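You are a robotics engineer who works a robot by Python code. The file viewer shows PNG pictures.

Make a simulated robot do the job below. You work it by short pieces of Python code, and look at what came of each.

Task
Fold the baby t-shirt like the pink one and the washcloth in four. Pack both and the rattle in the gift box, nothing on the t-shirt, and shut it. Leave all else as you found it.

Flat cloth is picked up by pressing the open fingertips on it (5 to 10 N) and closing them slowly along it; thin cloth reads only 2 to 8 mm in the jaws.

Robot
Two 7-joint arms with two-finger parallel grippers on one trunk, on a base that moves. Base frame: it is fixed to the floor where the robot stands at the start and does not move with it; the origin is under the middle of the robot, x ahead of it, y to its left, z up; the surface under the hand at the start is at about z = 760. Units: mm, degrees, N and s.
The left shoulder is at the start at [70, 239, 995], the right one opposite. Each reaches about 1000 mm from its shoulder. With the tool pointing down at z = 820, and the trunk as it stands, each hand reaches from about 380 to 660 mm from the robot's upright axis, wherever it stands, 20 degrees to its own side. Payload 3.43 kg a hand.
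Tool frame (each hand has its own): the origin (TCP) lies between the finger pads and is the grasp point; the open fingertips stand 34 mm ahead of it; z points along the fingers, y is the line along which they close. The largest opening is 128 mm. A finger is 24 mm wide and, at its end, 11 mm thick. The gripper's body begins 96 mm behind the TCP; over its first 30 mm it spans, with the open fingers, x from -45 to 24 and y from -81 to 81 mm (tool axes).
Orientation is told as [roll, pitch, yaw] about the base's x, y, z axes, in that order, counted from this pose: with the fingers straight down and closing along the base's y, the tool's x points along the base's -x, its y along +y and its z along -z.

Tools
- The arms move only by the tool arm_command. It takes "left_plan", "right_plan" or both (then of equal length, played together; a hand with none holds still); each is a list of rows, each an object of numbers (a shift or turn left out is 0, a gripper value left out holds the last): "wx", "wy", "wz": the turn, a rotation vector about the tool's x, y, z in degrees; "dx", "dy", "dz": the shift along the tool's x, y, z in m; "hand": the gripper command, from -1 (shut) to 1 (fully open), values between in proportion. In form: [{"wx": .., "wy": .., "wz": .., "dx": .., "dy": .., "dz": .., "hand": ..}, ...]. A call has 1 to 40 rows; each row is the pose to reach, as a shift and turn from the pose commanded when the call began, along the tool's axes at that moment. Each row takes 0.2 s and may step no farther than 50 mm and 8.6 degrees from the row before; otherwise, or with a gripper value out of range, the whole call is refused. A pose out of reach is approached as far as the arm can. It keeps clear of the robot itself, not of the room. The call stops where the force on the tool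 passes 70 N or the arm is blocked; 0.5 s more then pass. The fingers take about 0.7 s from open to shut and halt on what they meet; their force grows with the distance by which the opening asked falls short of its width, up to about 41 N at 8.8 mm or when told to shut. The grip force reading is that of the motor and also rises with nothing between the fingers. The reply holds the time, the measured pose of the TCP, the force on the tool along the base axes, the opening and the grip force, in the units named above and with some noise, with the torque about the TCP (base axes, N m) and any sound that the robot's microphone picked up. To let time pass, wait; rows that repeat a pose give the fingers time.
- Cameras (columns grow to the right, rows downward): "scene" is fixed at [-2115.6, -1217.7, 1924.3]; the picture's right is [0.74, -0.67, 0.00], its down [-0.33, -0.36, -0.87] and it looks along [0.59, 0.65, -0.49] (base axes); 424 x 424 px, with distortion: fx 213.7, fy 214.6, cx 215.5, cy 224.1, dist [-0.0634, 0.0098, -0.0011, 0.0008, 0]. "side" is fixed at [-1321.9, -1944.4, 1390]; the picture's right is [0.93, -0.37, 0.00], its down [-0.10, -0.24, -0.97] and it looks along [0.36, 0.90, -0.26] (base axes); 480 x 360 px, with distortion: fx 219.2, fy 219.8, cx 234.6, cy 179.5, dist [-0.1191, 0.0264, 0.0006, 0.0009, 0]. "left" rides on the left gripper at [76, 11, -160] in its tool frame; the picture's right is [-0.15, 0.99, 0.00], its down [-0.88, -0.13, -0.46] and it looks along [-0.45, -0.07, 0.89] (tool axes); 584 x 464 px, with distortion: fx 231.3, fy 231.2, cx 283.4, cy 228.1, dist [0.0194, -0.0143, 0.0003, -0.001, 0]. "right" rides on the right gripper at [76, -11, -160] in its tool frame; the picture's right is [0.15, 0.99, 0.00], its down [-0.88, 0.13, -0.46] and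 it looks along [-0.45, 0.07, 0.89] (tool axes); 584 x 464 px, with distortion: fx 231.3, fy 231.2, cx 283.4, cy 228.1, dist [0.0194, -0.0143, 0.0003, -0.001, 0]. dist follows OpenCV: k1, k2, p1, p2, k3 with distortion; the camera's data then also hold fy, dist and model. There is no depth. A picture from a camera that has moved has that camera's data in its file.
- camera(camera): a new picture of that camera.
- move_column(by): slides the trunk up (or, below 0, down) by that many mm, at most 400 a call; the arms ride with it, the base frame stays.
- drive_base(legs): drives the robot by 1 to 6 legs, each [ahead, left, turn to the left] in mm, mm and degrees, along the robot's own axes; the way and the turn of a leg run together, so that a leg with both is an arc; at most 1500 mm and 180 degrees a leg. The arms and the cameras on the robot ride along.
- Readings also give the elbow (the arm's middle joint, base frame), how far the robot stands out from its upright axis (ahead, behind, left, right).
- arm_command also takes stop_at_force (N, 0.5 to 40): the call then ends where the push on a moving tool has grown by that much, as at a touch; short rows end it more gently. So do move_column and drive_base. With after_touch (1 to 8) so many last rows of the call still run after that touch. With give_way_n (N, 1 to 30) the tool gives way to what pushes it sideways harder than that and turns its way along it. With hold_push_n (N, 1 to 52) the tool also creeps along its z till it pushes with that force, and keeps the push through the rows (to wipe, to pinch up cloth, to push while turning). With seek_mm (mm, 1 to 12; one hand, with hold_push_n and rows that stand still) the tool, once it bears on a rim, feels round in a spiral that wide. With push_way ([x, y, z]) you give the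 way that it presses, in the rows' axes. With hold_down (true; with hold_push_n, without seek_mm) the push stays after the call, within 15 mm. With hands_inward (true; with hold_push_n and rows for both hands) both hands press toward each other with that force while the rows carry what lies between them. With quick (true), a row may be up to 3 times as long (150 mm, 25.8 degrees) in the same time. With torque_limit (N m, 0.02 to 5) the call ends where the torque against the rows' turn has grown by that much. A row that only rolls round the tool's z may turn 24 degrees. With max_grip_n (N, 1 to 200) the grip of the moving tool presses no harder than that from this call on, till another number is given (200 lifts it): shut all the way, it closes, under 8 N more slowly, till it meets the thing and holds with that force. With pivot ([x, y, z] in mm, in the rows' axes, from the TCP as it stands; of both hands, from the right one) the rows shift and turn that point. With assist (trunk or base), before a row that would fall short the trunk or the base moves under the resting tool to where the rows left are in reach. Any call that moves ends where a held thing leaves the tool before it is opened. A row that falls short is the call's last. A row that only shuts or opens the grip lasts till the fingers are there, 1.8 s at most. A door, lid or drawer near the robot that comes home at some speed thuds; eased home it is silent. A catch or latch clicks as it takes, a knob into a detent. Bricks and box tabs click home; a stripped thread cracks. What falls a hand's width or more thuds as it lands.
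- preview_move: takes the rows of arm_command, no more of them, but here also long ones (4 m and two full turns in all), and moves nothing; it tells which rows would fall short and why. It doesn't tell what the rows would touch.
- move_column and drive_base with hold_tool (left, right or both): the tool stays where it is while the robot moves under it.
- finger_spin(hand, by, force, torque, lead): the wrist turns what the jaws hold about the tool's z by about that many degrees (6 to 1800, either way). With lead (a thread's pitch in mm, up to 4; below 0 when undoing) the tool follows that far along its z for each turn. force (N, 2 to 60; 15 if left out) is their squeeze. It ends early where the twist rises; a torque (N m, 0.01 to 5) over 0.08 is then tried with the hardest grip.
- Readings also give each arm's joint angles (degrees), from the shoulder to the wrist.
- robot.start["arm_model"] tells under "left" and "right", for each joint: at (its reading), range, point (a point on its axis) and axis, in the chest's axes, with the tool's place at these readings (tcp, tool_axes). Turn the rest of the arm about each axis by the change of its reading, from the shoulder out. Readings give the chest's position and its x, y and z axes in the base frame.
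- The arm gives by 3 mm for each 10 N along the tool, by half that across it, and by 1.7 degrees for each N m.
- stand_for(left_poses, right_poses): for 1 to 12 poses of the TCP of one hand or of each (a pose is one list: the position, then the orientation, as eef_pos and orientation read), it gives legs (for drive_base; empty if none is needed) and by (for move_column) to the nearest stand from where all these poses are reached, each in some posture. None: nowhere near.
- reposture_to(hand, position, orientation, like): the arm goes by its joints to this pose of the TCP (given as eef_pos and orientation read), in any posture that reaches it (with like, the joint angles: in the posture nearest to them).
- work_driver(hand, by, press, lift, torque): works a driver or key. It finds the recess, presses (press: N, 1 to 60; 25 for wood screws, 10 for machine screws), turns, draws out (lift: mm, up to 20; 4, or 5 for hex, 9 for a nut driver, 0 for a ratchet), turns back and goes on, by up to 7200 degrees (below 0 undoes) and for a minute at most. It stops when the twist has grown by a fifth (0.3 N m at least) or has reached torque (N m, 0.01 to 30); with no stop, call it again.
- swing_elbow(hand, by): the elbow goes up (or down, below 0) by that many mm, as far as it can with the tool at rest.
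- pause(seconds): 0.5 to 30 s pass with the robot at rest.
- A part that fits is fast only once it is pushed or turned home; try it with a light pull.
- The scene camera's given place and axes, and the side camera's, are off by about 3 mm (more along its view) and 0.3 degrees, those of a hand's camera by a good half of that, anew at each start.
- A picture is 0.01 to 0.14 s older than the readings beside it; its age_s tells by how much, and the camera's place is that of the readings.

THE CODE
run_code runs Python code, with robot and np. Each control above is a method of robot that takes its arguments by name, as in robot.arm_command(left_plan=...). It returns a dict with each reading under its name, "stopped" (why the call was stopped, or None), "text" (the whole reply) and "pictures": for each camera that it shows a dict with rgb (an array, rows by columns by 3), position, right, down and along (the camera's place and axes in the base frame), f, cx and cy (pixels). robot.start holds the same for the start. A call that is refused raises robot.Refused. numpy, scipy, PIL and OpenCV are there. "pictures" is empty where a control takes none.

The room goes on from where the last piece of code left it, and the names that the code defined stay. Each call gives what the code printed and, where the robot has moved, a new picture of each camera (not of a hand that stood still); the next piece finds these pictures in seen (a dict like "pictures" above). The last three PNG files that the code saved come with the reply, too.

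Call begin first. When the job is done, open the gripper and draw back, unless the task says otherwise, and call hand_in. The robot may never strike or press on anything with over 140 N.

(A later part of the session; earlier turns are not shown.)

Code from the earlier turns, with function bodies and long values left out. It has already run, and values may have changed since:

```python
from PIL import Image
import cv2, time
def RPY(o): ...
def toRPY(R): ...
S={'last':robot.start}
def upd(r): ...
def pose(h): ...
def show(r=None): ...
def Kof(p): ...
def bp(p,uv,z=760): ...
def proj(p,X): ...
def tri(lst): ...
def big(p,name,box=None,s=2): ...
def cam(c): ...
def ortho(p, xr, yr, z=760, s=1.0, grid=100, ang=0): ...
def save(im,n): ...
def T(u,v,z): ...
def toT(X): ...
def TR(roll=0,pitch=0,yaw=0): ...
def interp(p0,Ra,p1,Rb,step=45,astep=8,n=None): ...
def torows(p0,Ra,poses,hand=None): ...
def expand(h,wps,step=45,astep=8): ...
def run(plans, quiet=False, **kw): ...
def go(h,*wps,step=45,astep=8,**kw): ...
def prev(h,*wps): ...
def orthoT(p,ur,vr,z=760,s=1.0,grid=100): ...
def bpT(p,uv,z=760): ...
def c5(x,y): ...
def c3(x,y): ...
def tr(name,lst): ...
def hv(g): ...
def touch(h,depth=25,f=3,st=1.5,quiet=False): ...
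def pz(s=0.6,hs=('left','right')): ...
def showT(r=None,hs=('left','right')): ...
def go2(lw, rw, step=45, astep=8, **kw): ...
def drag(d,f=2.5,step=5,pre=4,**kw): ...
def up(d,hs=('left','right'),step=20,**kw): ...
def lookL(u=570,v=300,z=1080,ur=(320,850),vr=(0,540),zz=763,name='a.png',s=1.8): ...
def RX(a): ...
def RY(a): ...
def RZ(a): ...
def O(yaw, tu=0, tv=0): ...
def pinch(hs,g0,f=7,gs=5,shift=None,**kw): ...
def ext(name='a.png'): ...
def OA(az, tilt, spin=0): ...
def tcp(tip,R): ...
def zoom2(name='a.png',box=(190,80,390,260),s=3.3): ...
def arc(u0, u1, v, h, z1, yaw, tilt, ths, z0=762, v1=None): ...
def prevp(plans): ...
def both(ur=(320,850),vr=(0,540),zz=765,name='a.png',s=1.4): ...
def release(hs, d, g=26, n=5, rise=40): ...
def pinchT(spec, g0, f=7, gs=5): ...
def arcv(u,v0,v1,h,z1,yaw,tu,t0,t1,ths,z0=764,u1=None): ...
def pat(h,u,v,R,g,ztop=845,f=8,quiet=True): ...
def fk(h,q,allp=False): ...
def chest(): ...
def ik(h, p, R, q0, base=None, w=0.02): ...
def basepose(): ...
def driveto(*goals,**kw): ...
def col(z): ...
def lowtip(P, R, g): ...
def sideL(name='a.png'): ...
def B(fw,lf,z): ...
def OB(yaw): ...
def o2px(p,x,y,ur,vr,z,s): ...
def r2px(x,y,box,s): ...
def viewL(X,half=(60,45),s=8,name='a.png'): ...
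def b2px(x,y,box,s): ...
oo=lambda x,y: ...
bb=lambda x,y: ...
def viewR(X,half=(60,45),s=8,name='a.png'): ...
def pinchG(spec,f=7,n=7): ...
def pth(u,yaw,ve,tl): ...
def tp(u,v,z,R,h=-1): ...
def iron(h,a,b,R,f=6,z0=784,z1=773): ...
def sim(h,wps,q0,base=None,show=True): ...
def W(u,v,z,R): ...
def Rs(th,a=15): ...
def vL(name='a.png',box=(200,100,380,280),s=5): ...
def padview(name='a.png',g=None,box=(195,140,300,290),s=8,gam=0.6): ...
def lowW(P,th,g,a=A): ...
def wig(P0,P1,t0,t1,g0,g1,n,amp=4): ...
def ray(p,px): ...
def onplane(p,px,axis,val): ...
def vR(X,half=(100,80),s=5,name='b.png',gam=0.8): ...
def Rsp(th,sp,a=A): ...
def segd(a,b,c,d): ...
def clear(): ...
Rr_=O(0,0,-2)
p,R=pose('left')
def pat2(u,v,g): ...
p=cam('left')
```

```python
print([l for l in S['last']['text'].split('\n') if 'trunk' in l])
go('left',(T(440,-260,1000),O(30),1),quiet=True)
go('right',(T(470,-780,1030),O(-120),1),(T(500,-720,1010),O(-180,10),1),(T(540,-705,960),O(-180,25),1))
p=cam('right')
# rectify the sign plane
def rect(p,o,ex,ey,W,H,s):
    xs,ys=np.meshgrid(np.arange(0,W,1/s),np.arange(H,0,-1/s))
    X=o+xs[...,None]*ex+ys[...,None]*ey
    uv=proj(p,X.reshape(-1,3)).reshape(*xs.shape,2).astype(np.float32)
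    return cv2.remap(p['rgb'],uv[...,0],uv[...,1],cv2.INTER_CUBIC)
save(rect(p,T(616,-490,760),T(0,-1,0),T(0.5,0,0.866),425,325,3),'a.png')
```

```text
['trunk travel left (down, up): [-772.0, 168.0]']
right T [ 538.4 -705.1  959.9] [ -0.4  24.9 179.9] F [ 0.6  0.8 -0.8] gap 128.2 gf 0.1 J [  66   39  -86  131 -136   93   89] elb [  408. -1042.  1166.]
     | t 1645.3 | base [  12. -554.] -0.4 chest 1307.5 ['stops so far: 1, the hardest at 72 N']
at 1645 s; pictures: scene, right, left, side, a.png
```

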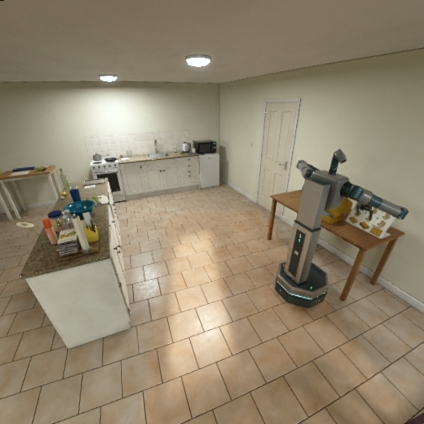

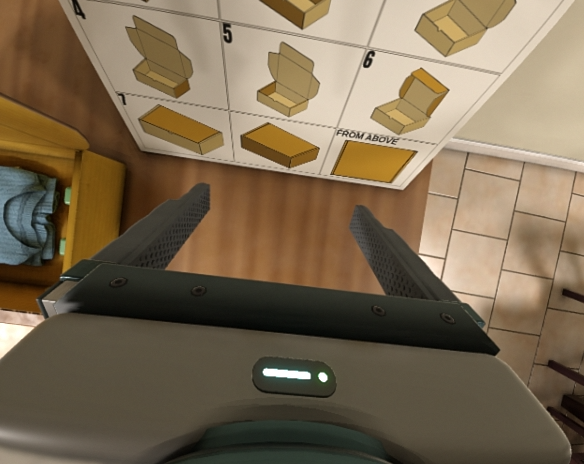

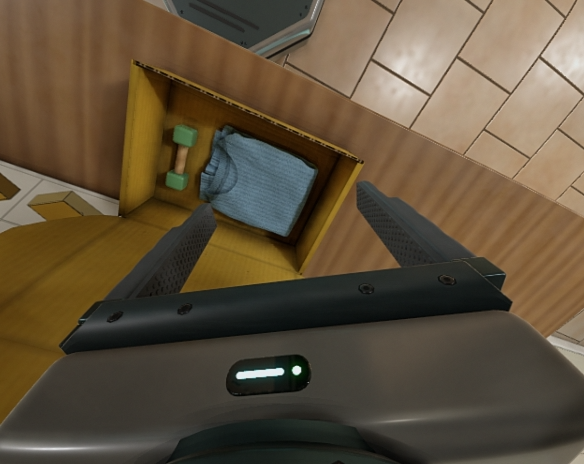

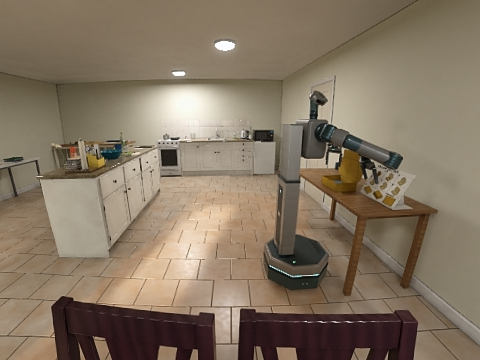

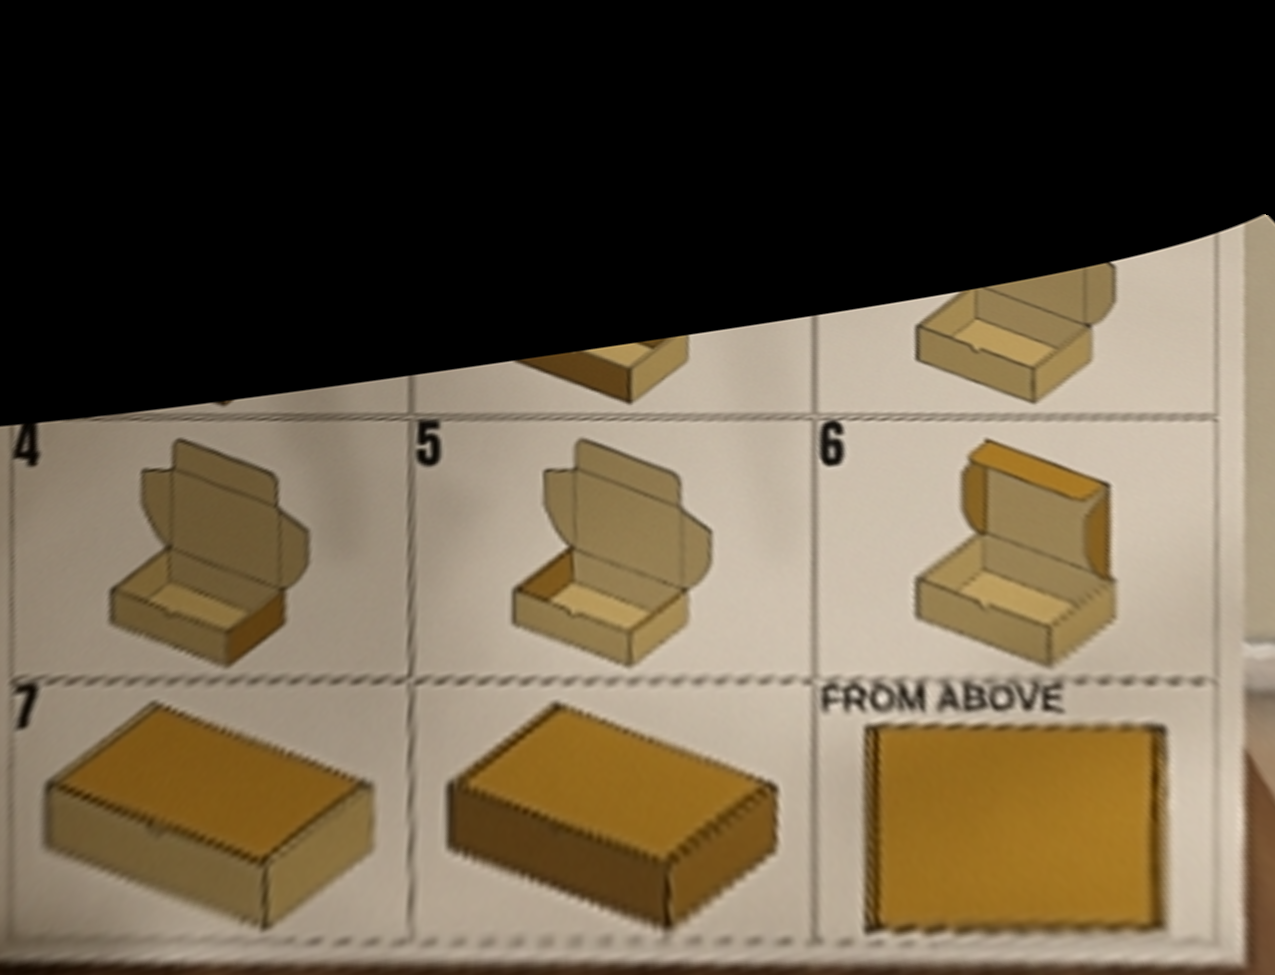

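```python
go('right',(T(480,-740,1000),O(-150,10),1),(T(430,-780,1030),O(-90),1),quiet=True)
go('left',(T(440,-300,1020),O(90),1),quiet=True)
driveto((-60,-315,0));col(1380)
go('left',(T(380,-20,1100),OA(-50,45,180),1),(T(400,-40,1060),OA(-50,80,180),1))
go('right',(T(380,-610,1100),OA(50,45,-180),1),(T(400,-590,1060),OA(50,80,-180),1))
pl=cam('left');pr=cam('right')
save(np.hstack([rect(x,T(592,-60,820),T(0,-1,0),T(0,0,1),510,330,1.6) for x in (pl,pr)]),'a.png')
```

```text
left T [ 368.   -58.9 1019.3] [-0.1  0.  89.7] F [ 0.1 -0.4 -0.2] gap 128.0 gf 0.1 J [  96   57 -107  136  -97   79  -10] elb [ 276.  261. 1323.]
right T [ 355.6 -537.9 1031.2] [  0.3  -0.4 -90. ] F [-0.3  0.  -0.3] gap 128.2 gf 0.0 J [ 83  51 -90 138 -97  90  -3] elb [ 301. -873. 1274.]
     | t 1652.9 | base [ -56. -319.] -0.4 chest 1307.9 ['stops so far: 1, the hardest at 72 N']
left T [ 368.1  -59.6 1090.4] [ 0.   0.  89.7] F [-0.2 -0.2  0.1] gap 128.0 gf 0.1 J [  95   57 -107  136  -97   79  -10] elb [ 274.  257. 1392.]
right T [ 356.3 -539.  1101.9] [  0.3  -0.3 -90. ] F [-0.3  0.1  0.8] gap 128.2 gf 0.1 J [ 83  51 -90 138 -97  90  -3] elb [ 301. -870. 1345.]
     | t 1654.3 | base [ -56. -320.] -0.5 chest 1379.5 ['stops so far: 1, the hardest at 72 N']
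left T [ 400.6  -40.5 1061. ] [  0.2  80.3 130.1] F [-0.4 -0.2 -0.9] gap 128.0 gf 0.1 J [  -6   78  -36  124 -139  -16   11] elb [  28.  336. 1266.]
     | t 1659.4 | base [ -56. -320.] -0.5 chest 1378.9 ['stops so far: 1, the hardest at 72 N']
right T [ 400.2 -591.4 1059.4] [  -1.2   80.2 -131.2] F [0.4 0.  1.1] gap 128.2 gf 0.0 J [ -12   72  -27  124 -162  -12   32] elb [   5. -964. 1233.]
     | t 1663.7 | base [ -56. -320.] -0.5 chest 1380.2 ['stops so far: 1, the hardest at 72 N']
at 1664 s; pictures: scene, right, left, side, a.png
```

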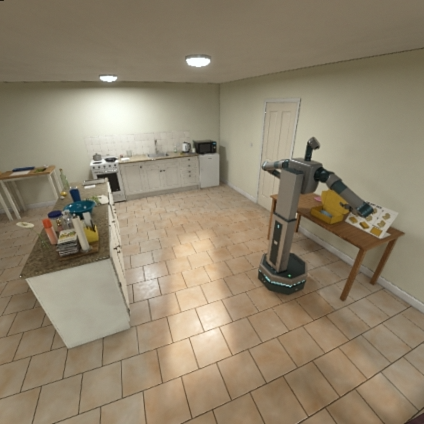

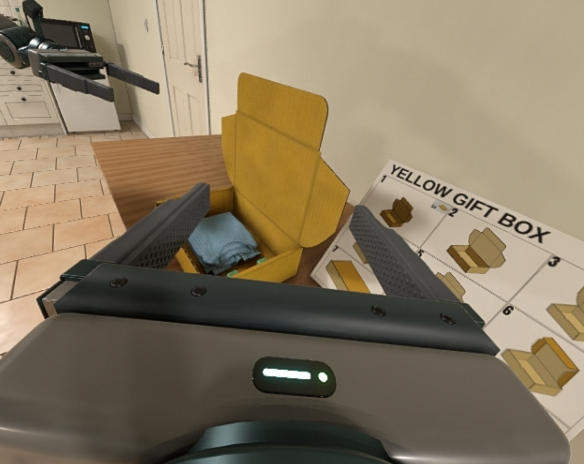

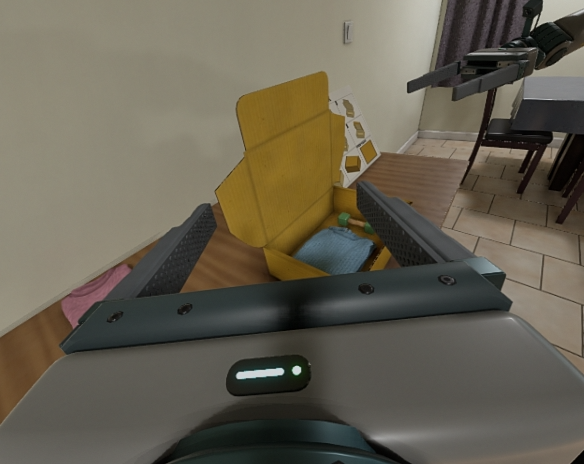

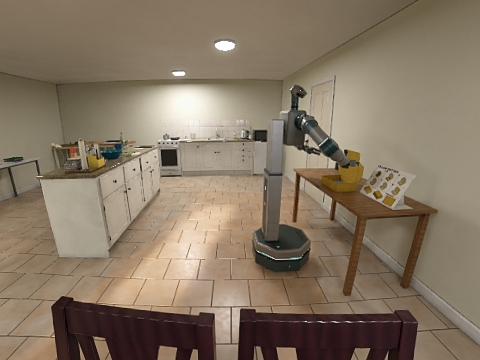

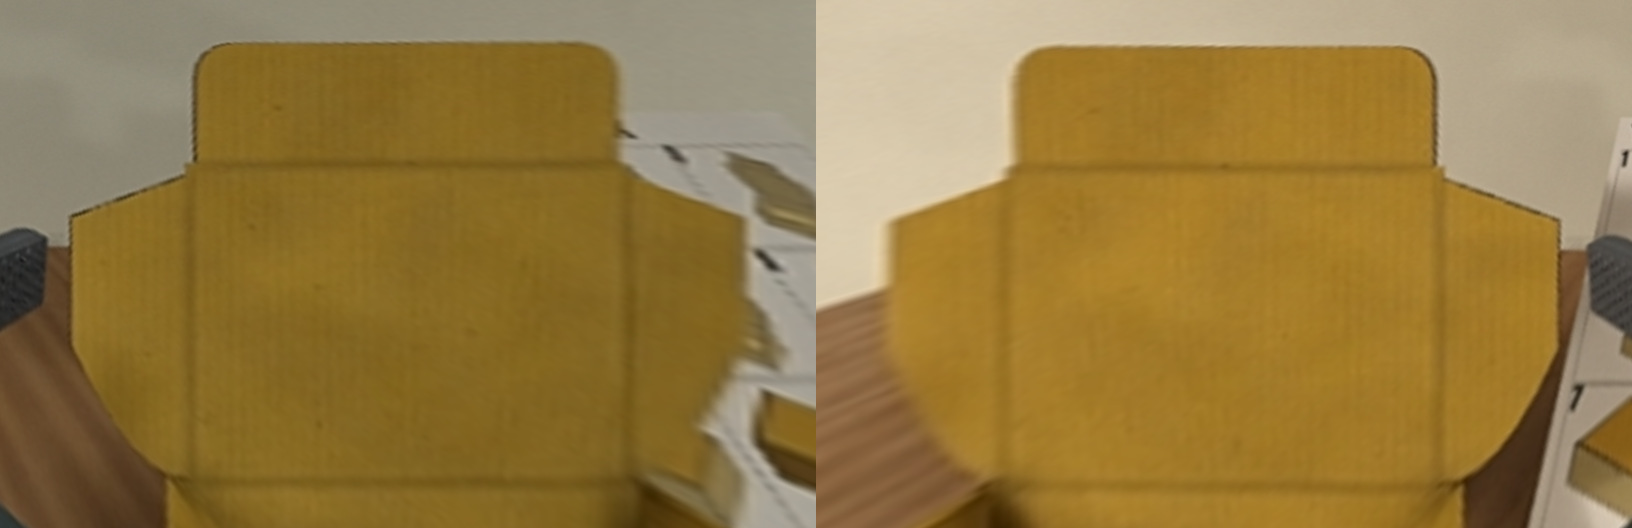

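```python
def repo(h,p,R,like):
    r=upd(robot.reposture_to(hand=h,position=[float(x) for x in p],orientation=[float(x) for x in toRPY(R)],like=like));showT(r,[h])
go('left',(T(380,-10,1130),OA(-50,60,180),1),quiet=True)
go('right',(T(380,-620,1130),OA(50,60,-180),1),quiet=True)
repo('left',T(400,-20,1150),O(150),[90,45,-95,130,-95,90,50])
repo('right',T(400,-600,1150),O(-90),[85,50,-85,135,-95,92,0])
```

```text
left T [ 399.5  -20.3 1149.3] [  0.1   0.  150. ] F [-0.4 -0.2 -0.7] gap 128.0 gf 0.0 J [ 90  62 -87 130 -88  92  39] elb [ 243.  282. 1374.]
     | t 1673.0 | base [ -56. -320.] -0.5 chest 1373.5 ['stops so far: 1, the hardest at 72 N']
right T [ 400.3 -600.  1148.6] [  0.1   0.  -89.9] F [-0.6 -0.2  0.7] gap 128.2 gf 0.0 J [ 86  58 -82 131 -89  95 -18] elb [ 263. -908. 1356.]
     | t 1678.6 | base [ -56. -320.] -0.5 chest 1369.4 ['stops so far: 1, the hardest at 72 N']
at 1679 s; pictures: scene, right, left, side
```

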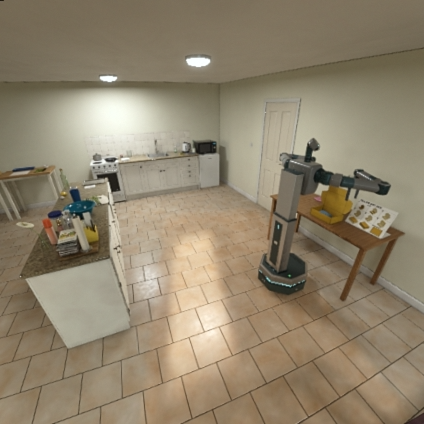

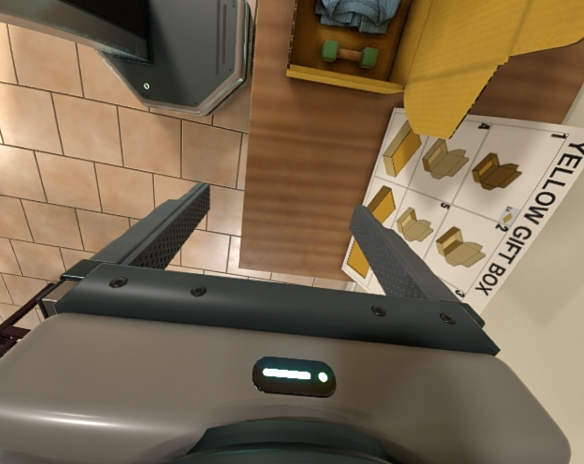

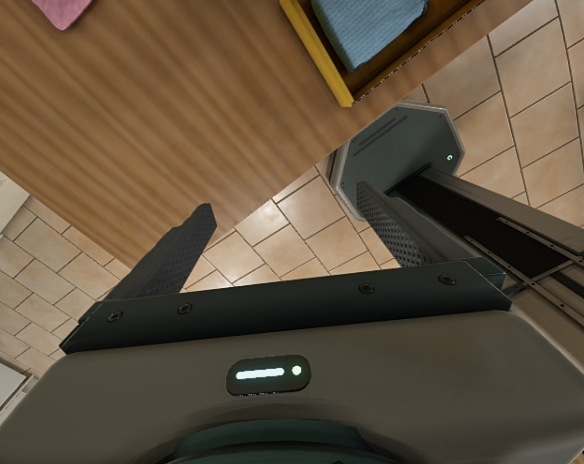

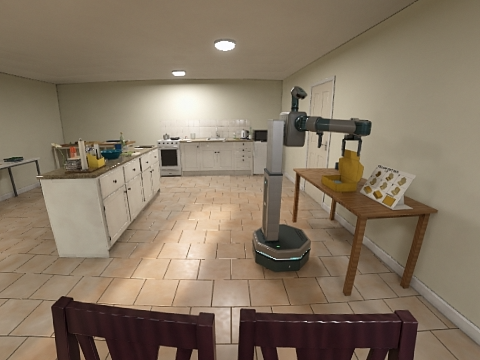

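```python
driveto((0,-318,0));col(1430)
go('right',(T(500,-520,1200),O(-90),hv(40)),(T(592,-422,1185),O(-90),hv(40)))
p=cam('right');save(orthoT(p,(540,650),(-480,-300),z=1122,s=6,grid=10),'a.png')
```

```text
left T [ 454.3  -18.5 1150.3] [  0.1   0.  150. ] F [ 1.  -0.5  0.1] gap 128.0 gf 0.1 J [ 90  62 -87 130 -88  92  39] elb [ 298.  283. 1369.]
right T [ 456.  -599.4 1149.9] [  0.1   0.  -89.9] F [-0.1  0.8 -0.5] gap 128.2 gf 0.0 J [ 86  58 -82 131 -89  95 -18] elb [ 317. -907. 1356.]
     | t 1680.6 | base [  -0. -321.] -0.3 chest 1368.9 ['stops so far: 1, the hardest at 72 N']
left T [ 455.3  -18.  1209.7] [  0.1  -0.1 150. ] F [-0.9 -0.5 -0.4] gap 128.0 gf 0.1 J [ 90  62 -87 131 -88  92  39] elb [ 298.  281. 1431.]
right T [ 456.2 -597.2 1210.1] [  0.    0.  -89.9] F [-0.1 -0.3  1.3] gap 128.2 gf 0.0 J [ 86  58 -82 131 -89  95 -18] elb [ 315. -907. 1418.]
     | t 1682.2 | base [   0. -321.] -0.3 chest 1429.6 ['stops so far: 1, the hardest at 72 N']
right T [ 593.  -421.6 1185.3] [  0.1  -0.1 -89.9] F [ 0.7  0.  -1. ] gap 39.9 gf 0.1 J [ 85  28 -84 102 -94  94 -17] elb [ 456. -735. 1405.]
     | t 1684.1 | base [   0. -321.] -0.3 chest 1430.8 ['stops so far: 1, the hardest at 72 N']
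at 1684 s; pictures: scene, right, left, side, a.png
```

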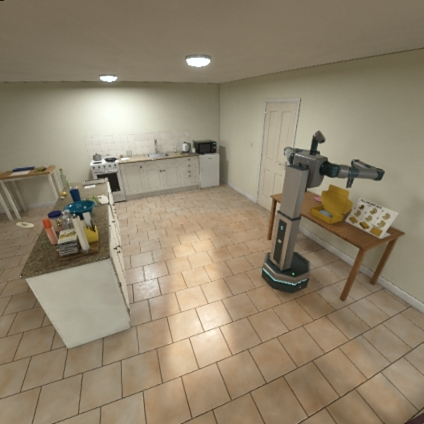

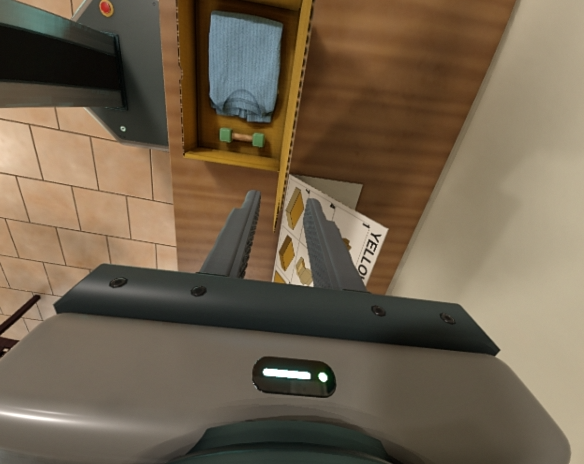

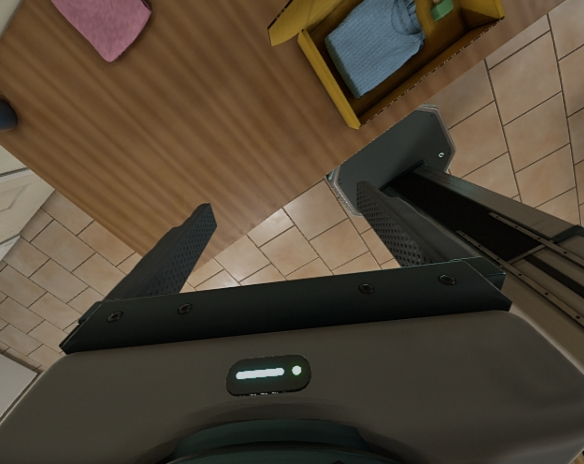

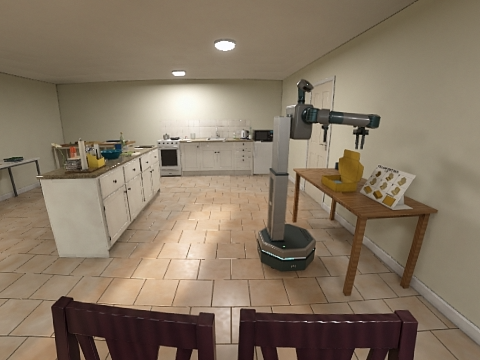

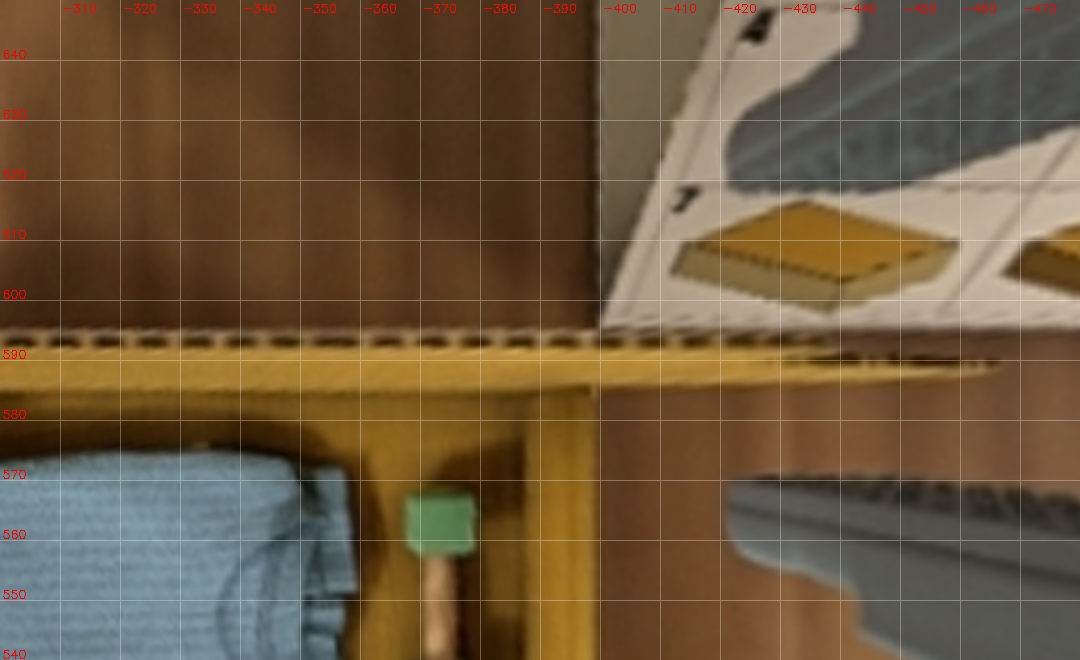

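```python
go('right',(T(593,-422,1062),O(-90),hv(40)),step=15,stop_at_force=4)
p,R=pose('right')
run({'right':[(p,R,hv(g)) for g in (30,20,12)]+[(p,R,-1)]*6},max_grip_n=20)
RW=O(180,0,-12)
go('left',(T(560,-20,1120),O(180),-1),tp(625,-50,1060,RW),tp(622,-60,1000,RW),tp(620,-130,1000,RW),step=30)
```

```text
right T [ 590.2 -423.3 1062.7] [  0.1   0.  -89.9] F [-0.3  0.2 -0.1] gap 39.9 gf 0.1 J [  76   28  -89   99 -104   86  -19] elb [ 445. -730. 1334.]
     | t 1689.7 | base [   0. -321.] -0.3 chest 1430.8 ['stops so far: 1, the hardest at 72 N']
right T [ 590.1 -423.  1063.1] [  0.1  -0.2 -90.2] F [0.9 0.3 0. ] gap 2.3 gf 20.9 J [  76   28  -89   99 -104   86  -19] elb [ 448. -728. 1335.]
     | t 1693.0 | base [   0. -321.] -0.3 chest 1430.8 ['stops so far: 1, the hardest at 72 N']
left T [ 620.2 -121.6 1033.9] [  11.9   -0.1 -179.9] F [ 0.5 -0.4  1.3] gap 0.2 gf 30.0 J [ 72  41 -88  95 -97  71  53] elb [ 398.  177. 1328.]
     | t 1696.4 | base [   0. -321.] -0.3 chest 1431.1 ['stops so far: 1, the hardest at 72 N']
at 1696 s; pictures: scene, right, left, side
```

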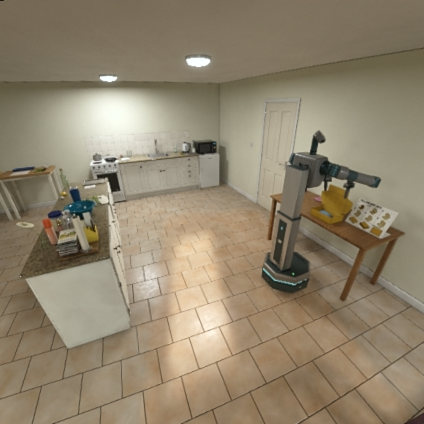

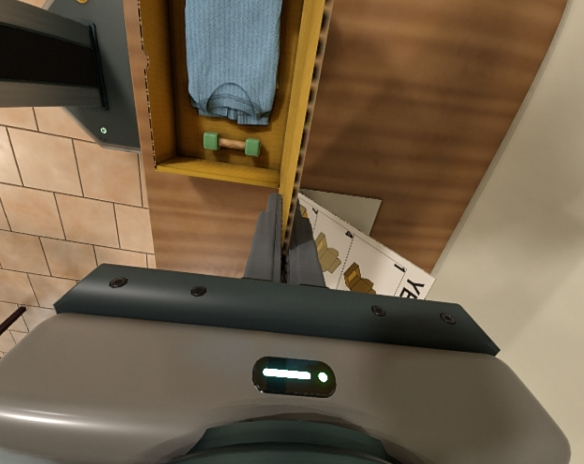

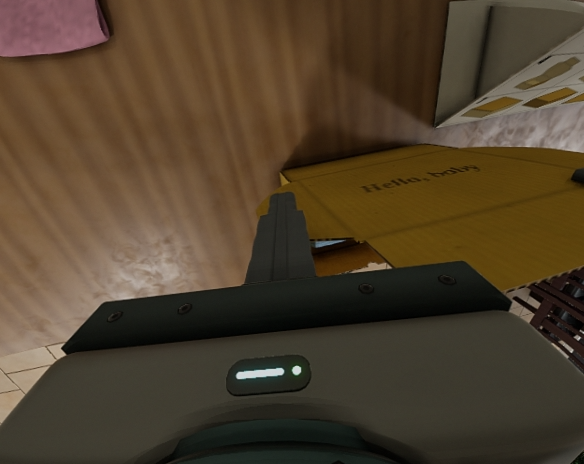

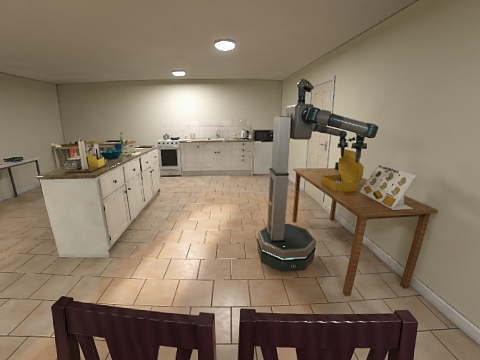

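```python
go('right',(pose('right')[0]+T(2.5,0,0),None,-1),quiet=True)
def wingpt(al,side,r=52,z=1000,ex=0):
    a=np.radians(al);d=np.array([-np.sin(a),side*np.cos(a)]);n=np.array([np.cos(a),side*np.sin(a)])
    w=12*abs(np.cos(a))+11*abs(np.sin(a))+2+ex
    c=np.array([592.5,-180.5 if side>0 else -451.5])+r*d+w*n
    return c[0],c[1],z
def sweep(h,a0,a1,R,st=5,**kw):
    side=1 if h=='left' else -1
    n=int(np.ceil(abs(a1-a0)/st))
    rows=[tp(*wingpt(a,side),R) for a in np.linspace(a0,a1,n+1)]
    r=run({h:rows+[rows[-1]]*2},quiet=True,**kw);showT();return r
sweep('left',0,50,RW,stop_at_force=10)
print(S['last']['left_contact_torque'] if 'left_contact_torque' in S['last'] else list(S['last'].keys()))
```

```text
left T [ 565.  -125.7 1032.6] [ 11.5   0.1 180. ] F [2.2 3.9 0.4] gap 0.2 gf 29.6 J [  72   45  -90  106 -101   71   61] elb [ 378.  200. 1327.]
right T [ 593.9 -424.9 1063.8] [ -0.3  -0.1 -89.3] F [-1.3 -2.5  0.9] gap 4.5 gf 23.0 J [  76   28  -89   98 -104   86  -20] elb [ 446. -731. 1332.]
     | t 1700.3 | base [   0. -321.] -0.3 chest 1429.5 ['stops so far: 1, the hardest at 72 N']
['stopped', 'text', 'clock', 'left_eef_pos', 'left_orientation', 'left_contact_force', 'left_mean force', 'left_torque', 'left_finger_gap', 'left_grip_force', 'left_joint angles', 'left_elbow', 'right_eef_pos', 'right_orientation', 'right_contact_force', 'right_mean force', 'right_torque', 'right_finger_gap', 'right_grip_force', 'right_joint angles', 'right_elbow', "left joints allow a turn about the tool's z of", 'trunk travel left (down, up)', 'robot x, y, heading', 'stands out', 'chest position', 'chest axes', 'stops so far', 'pictures']
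at 1700 s; pictures: scene, left, side
```

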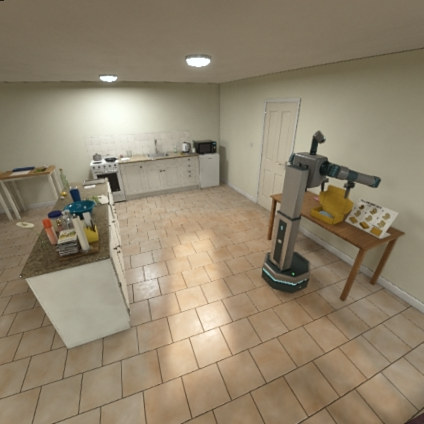

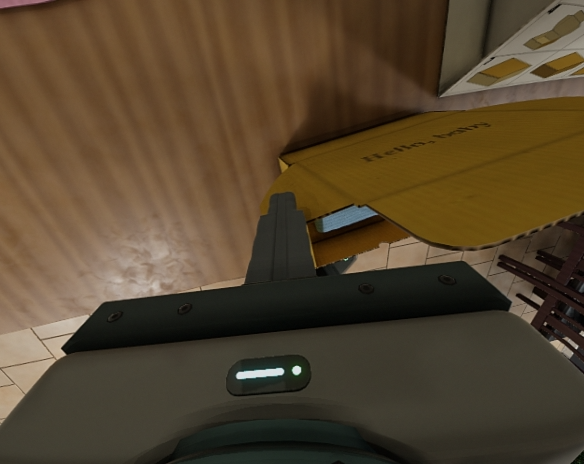

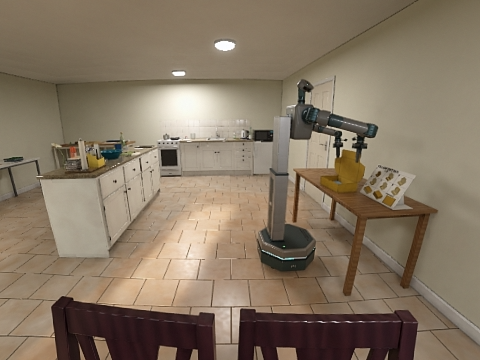

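```python
print(toT(S['last']['right_torque']),toT(S['last']['left_torque']))
p=cam('right');Image.fromarray(p['rgb']).save('b.png')
save(orthoT(p,(330,680),(-520,-140),z=842,s=2.5,grid=50),'a.png')
```

```text
[-0.09330771  0.09640369  0.62      ] [ 0.08076349 -0.08987357  0.02      ]
at 1700 s; pictures: b.png, a.png
```

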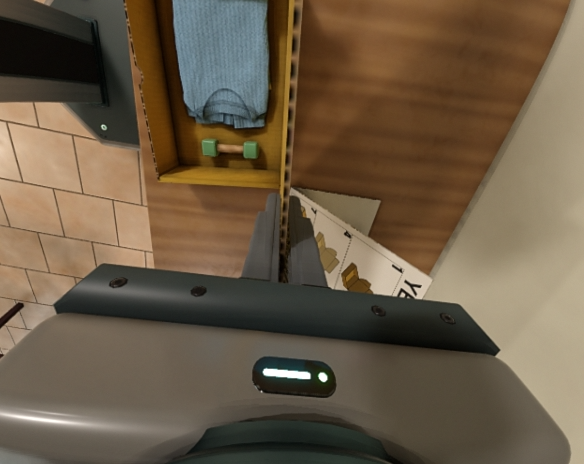

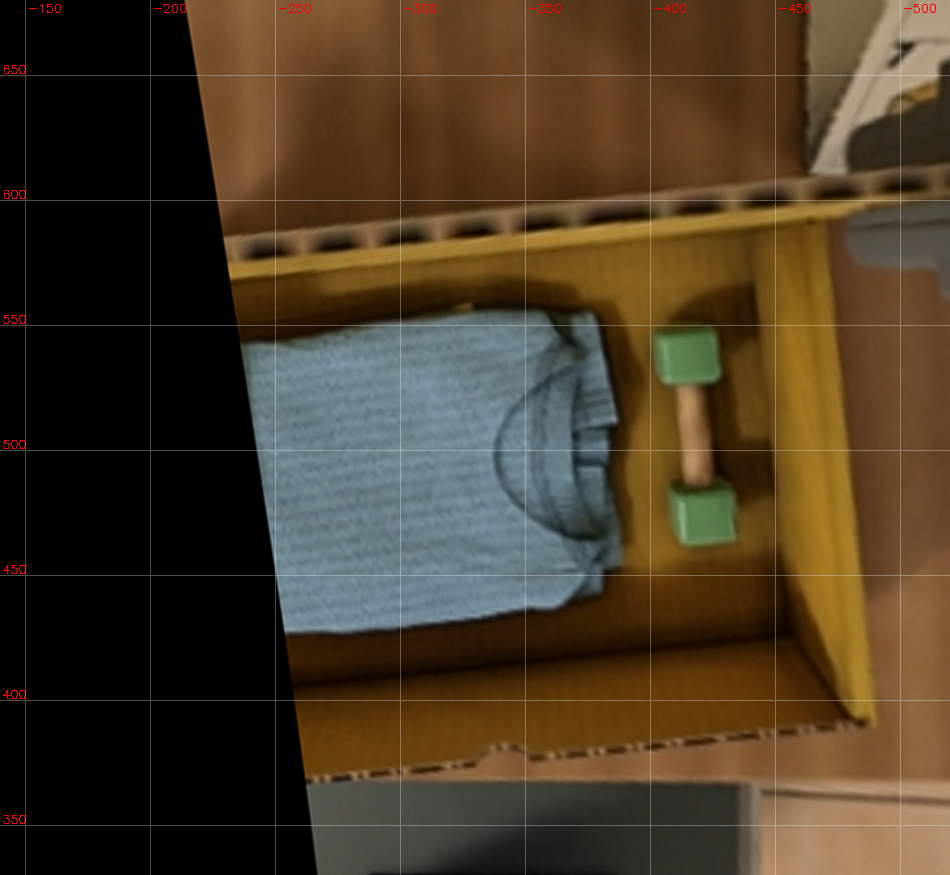

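```python
sweep('left',48,0,RW)
go('left',tp(625,-80,1000,RW),tp(625,-60,1080,RW),quiet=True)
p,R=pose('right')
run({'right':[(T(593,-422,1063),O(-90),-1)]*6},max_grip_n=200)
go('left',(T(560,-60,1150),O(90),1),(T(560,-70,1130),O(90),1))
pl=cam('left');pr=cam('right')
save(np.hstack([orthoT(pl,(330,680),(-400,-60),z=842,s=2,grid=50),orthoT(pr,(330,680),(-520,-180),z=842,s=2,grid=50)]),'a.png')
save(orthoT(pl,(480,640),(-240,-80),z=1020,s=5,grid=20),'b.png')
```

```text
left T [ 605.5 -123.1 1034.3] [ 12.5  -0.1 180. ] F [-0.2 -0.1  0.1] gap 0.2 gf 29.8 J [ 72  43 -89  98 -98  71  55] elb [ 387.  183. 1327.]
right T [ 594.1 -425.7 1062.9] [ -0.4   0.  -90. ] F [ 0.2 -0.6 -0.3] gap 2.6 gf 19.6 J [  76   28  -89   98 -103   86  -20] elb [ 446. -731. 1332.]
     | t 1703.0 | base [   0. -321.] -0.3 chest 1429.5 ['stops so far: 1, the hardest at 72 N']
right T [ 593.1 -420.9 1063.7] [  0.3   0.1 -90. ] F [ 0.8 -0.4  0.7] gap 2.4 gf 41.2 J [  76   28  -89   99 -104   86  -19] elb [ 447. -728. 1332.]
     | t 1705.8 | base [   0. -321.] -0.3 chest 1428.6 ['stops so far: 1, the hardest at 72 N']
left T [ 557.6  -70.3 1128.6] [ 0.  -0.3 89.9] F [0.9 0.1 0.5] gap 128.0 gf 0.0 J [ 83  48 -91 112 -97  86 -26] elb [ 382.  215. 1394.]
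     | t 1709.4 | base [   0. -321.] -0.3 chest 1433.0 ['stops so far: 1, the hardest at 72 N']
at 1709 s; pictures: scene, right, left, side, a.png, b.png
```

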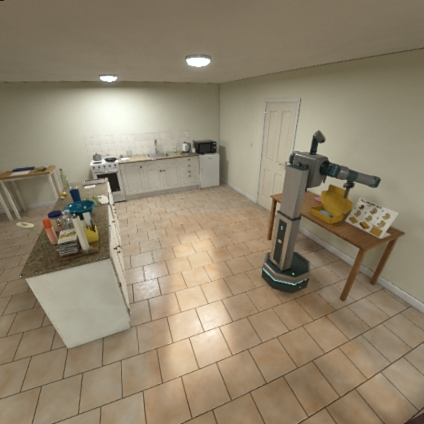

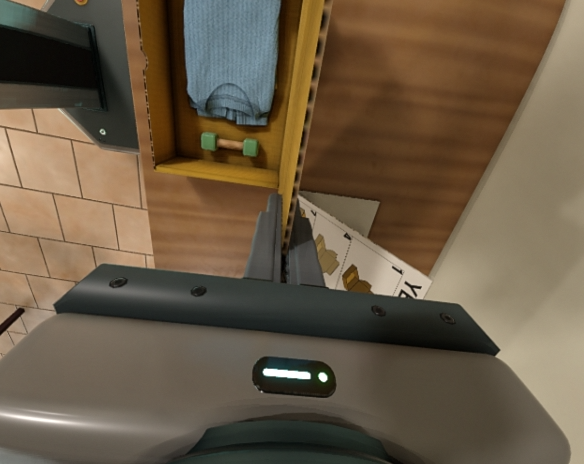

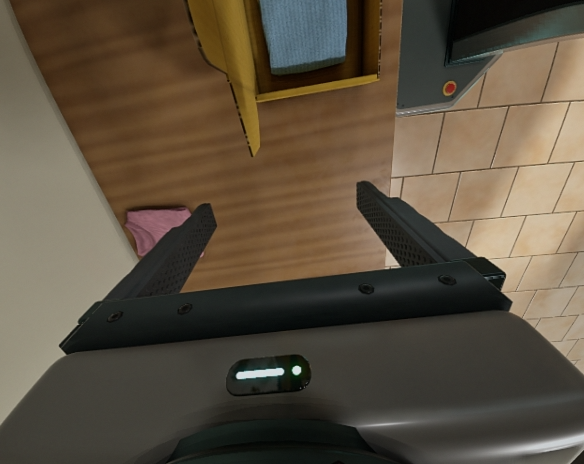

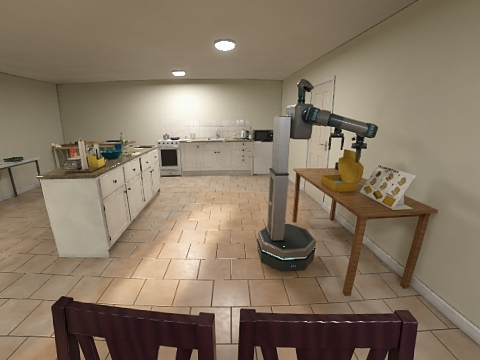

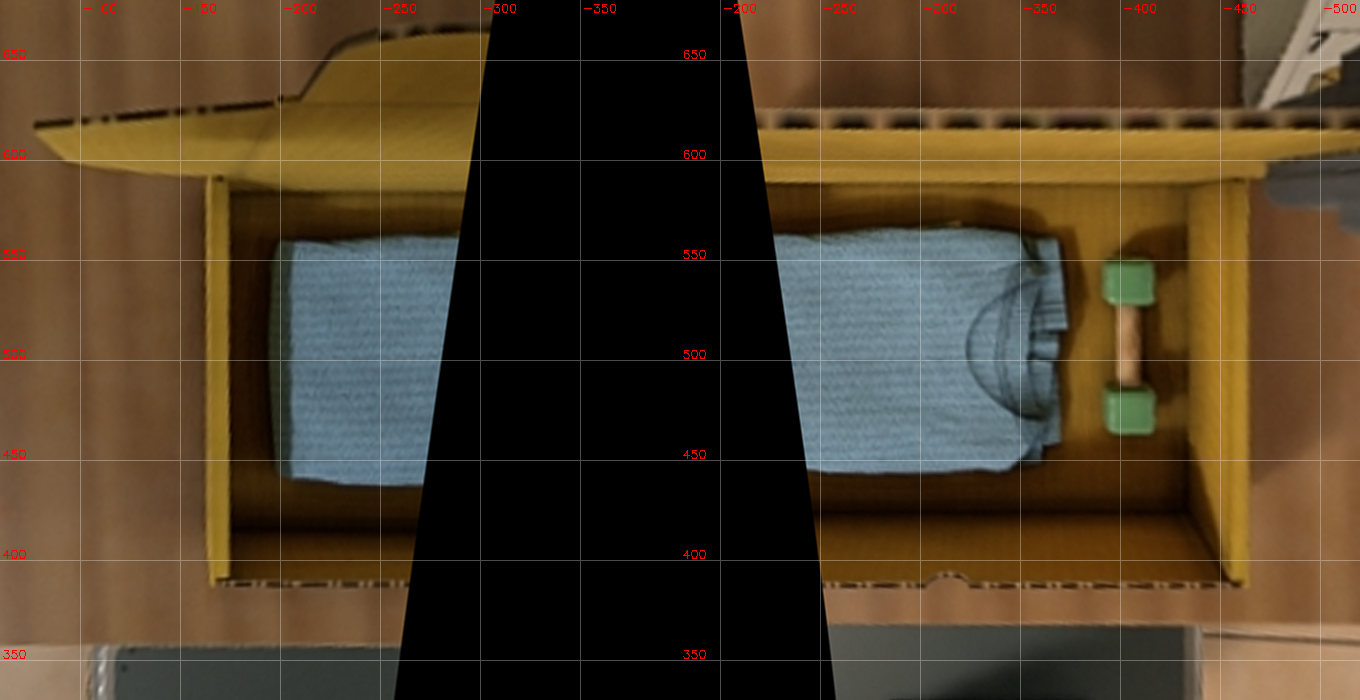

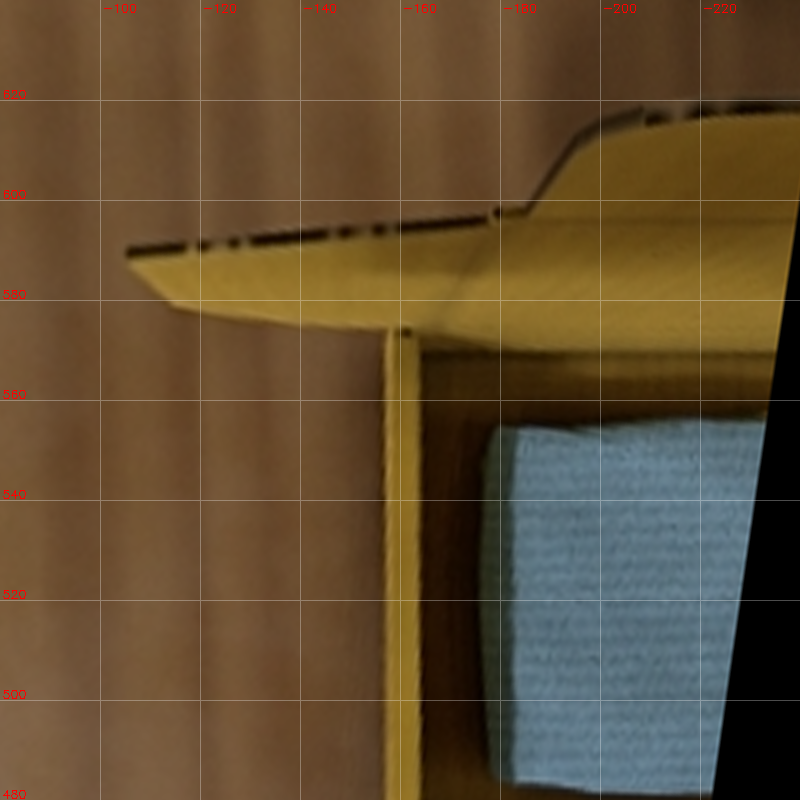

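```python
showT()
for c in ['left','right']:
    p=cam(c); Image.fromarray(p['rgb']).resize((1168,928),Image.LANCZOS).save(c+'.png')
a=cam('scene');b=cam('side')
def crop(p,X,half,s):
    c=proj(p,X)[0].round().astype(int)
    im=p['rgb'][max(0,c[1]-half[1]):c[1]+half[1],max(0,c[0]-half[0]):c[0]+half[0]]
    return np.array(Image.fromarray(im).resize((im.shape[1]*s,im.shape[0]*s),Image.LANCZOS))
ia=crop(a,T(550,-315,950),(60,60),6);ib=crop(b,T(550,-315,950),(60,60),6)
print(ia.shape,ib.shape)
save(np.hstack([ia,ib]),'c.png')
```

```text
left T [ 557.6  -70.3 1128.6] [ 0.  -0.3 89.9] F [0.9 0.1 0.5] gap 128.0 gf 0.0 J [ 83  48 -91 112 -97  86 -26] elb [ 382.  215. 1394.]
right T [ 593.2 -421.  1063.7] [  0.3   0.1 -90.1] F [-0.6  0.3 -1.2] gap 2.4 gf 41.4 J [  75   28  -89   98 -104   86  -19] elb [ 444. -727. 1334.]
     | t 1709.4 | base [   0. -321.] -0.3 chest 1433.0 ['stops so far: 1, the hardest at 72 N']
(720, 720, 3) (720, 720, 3)
at 1709 s; pictures: left.png, right.png, c.png
```

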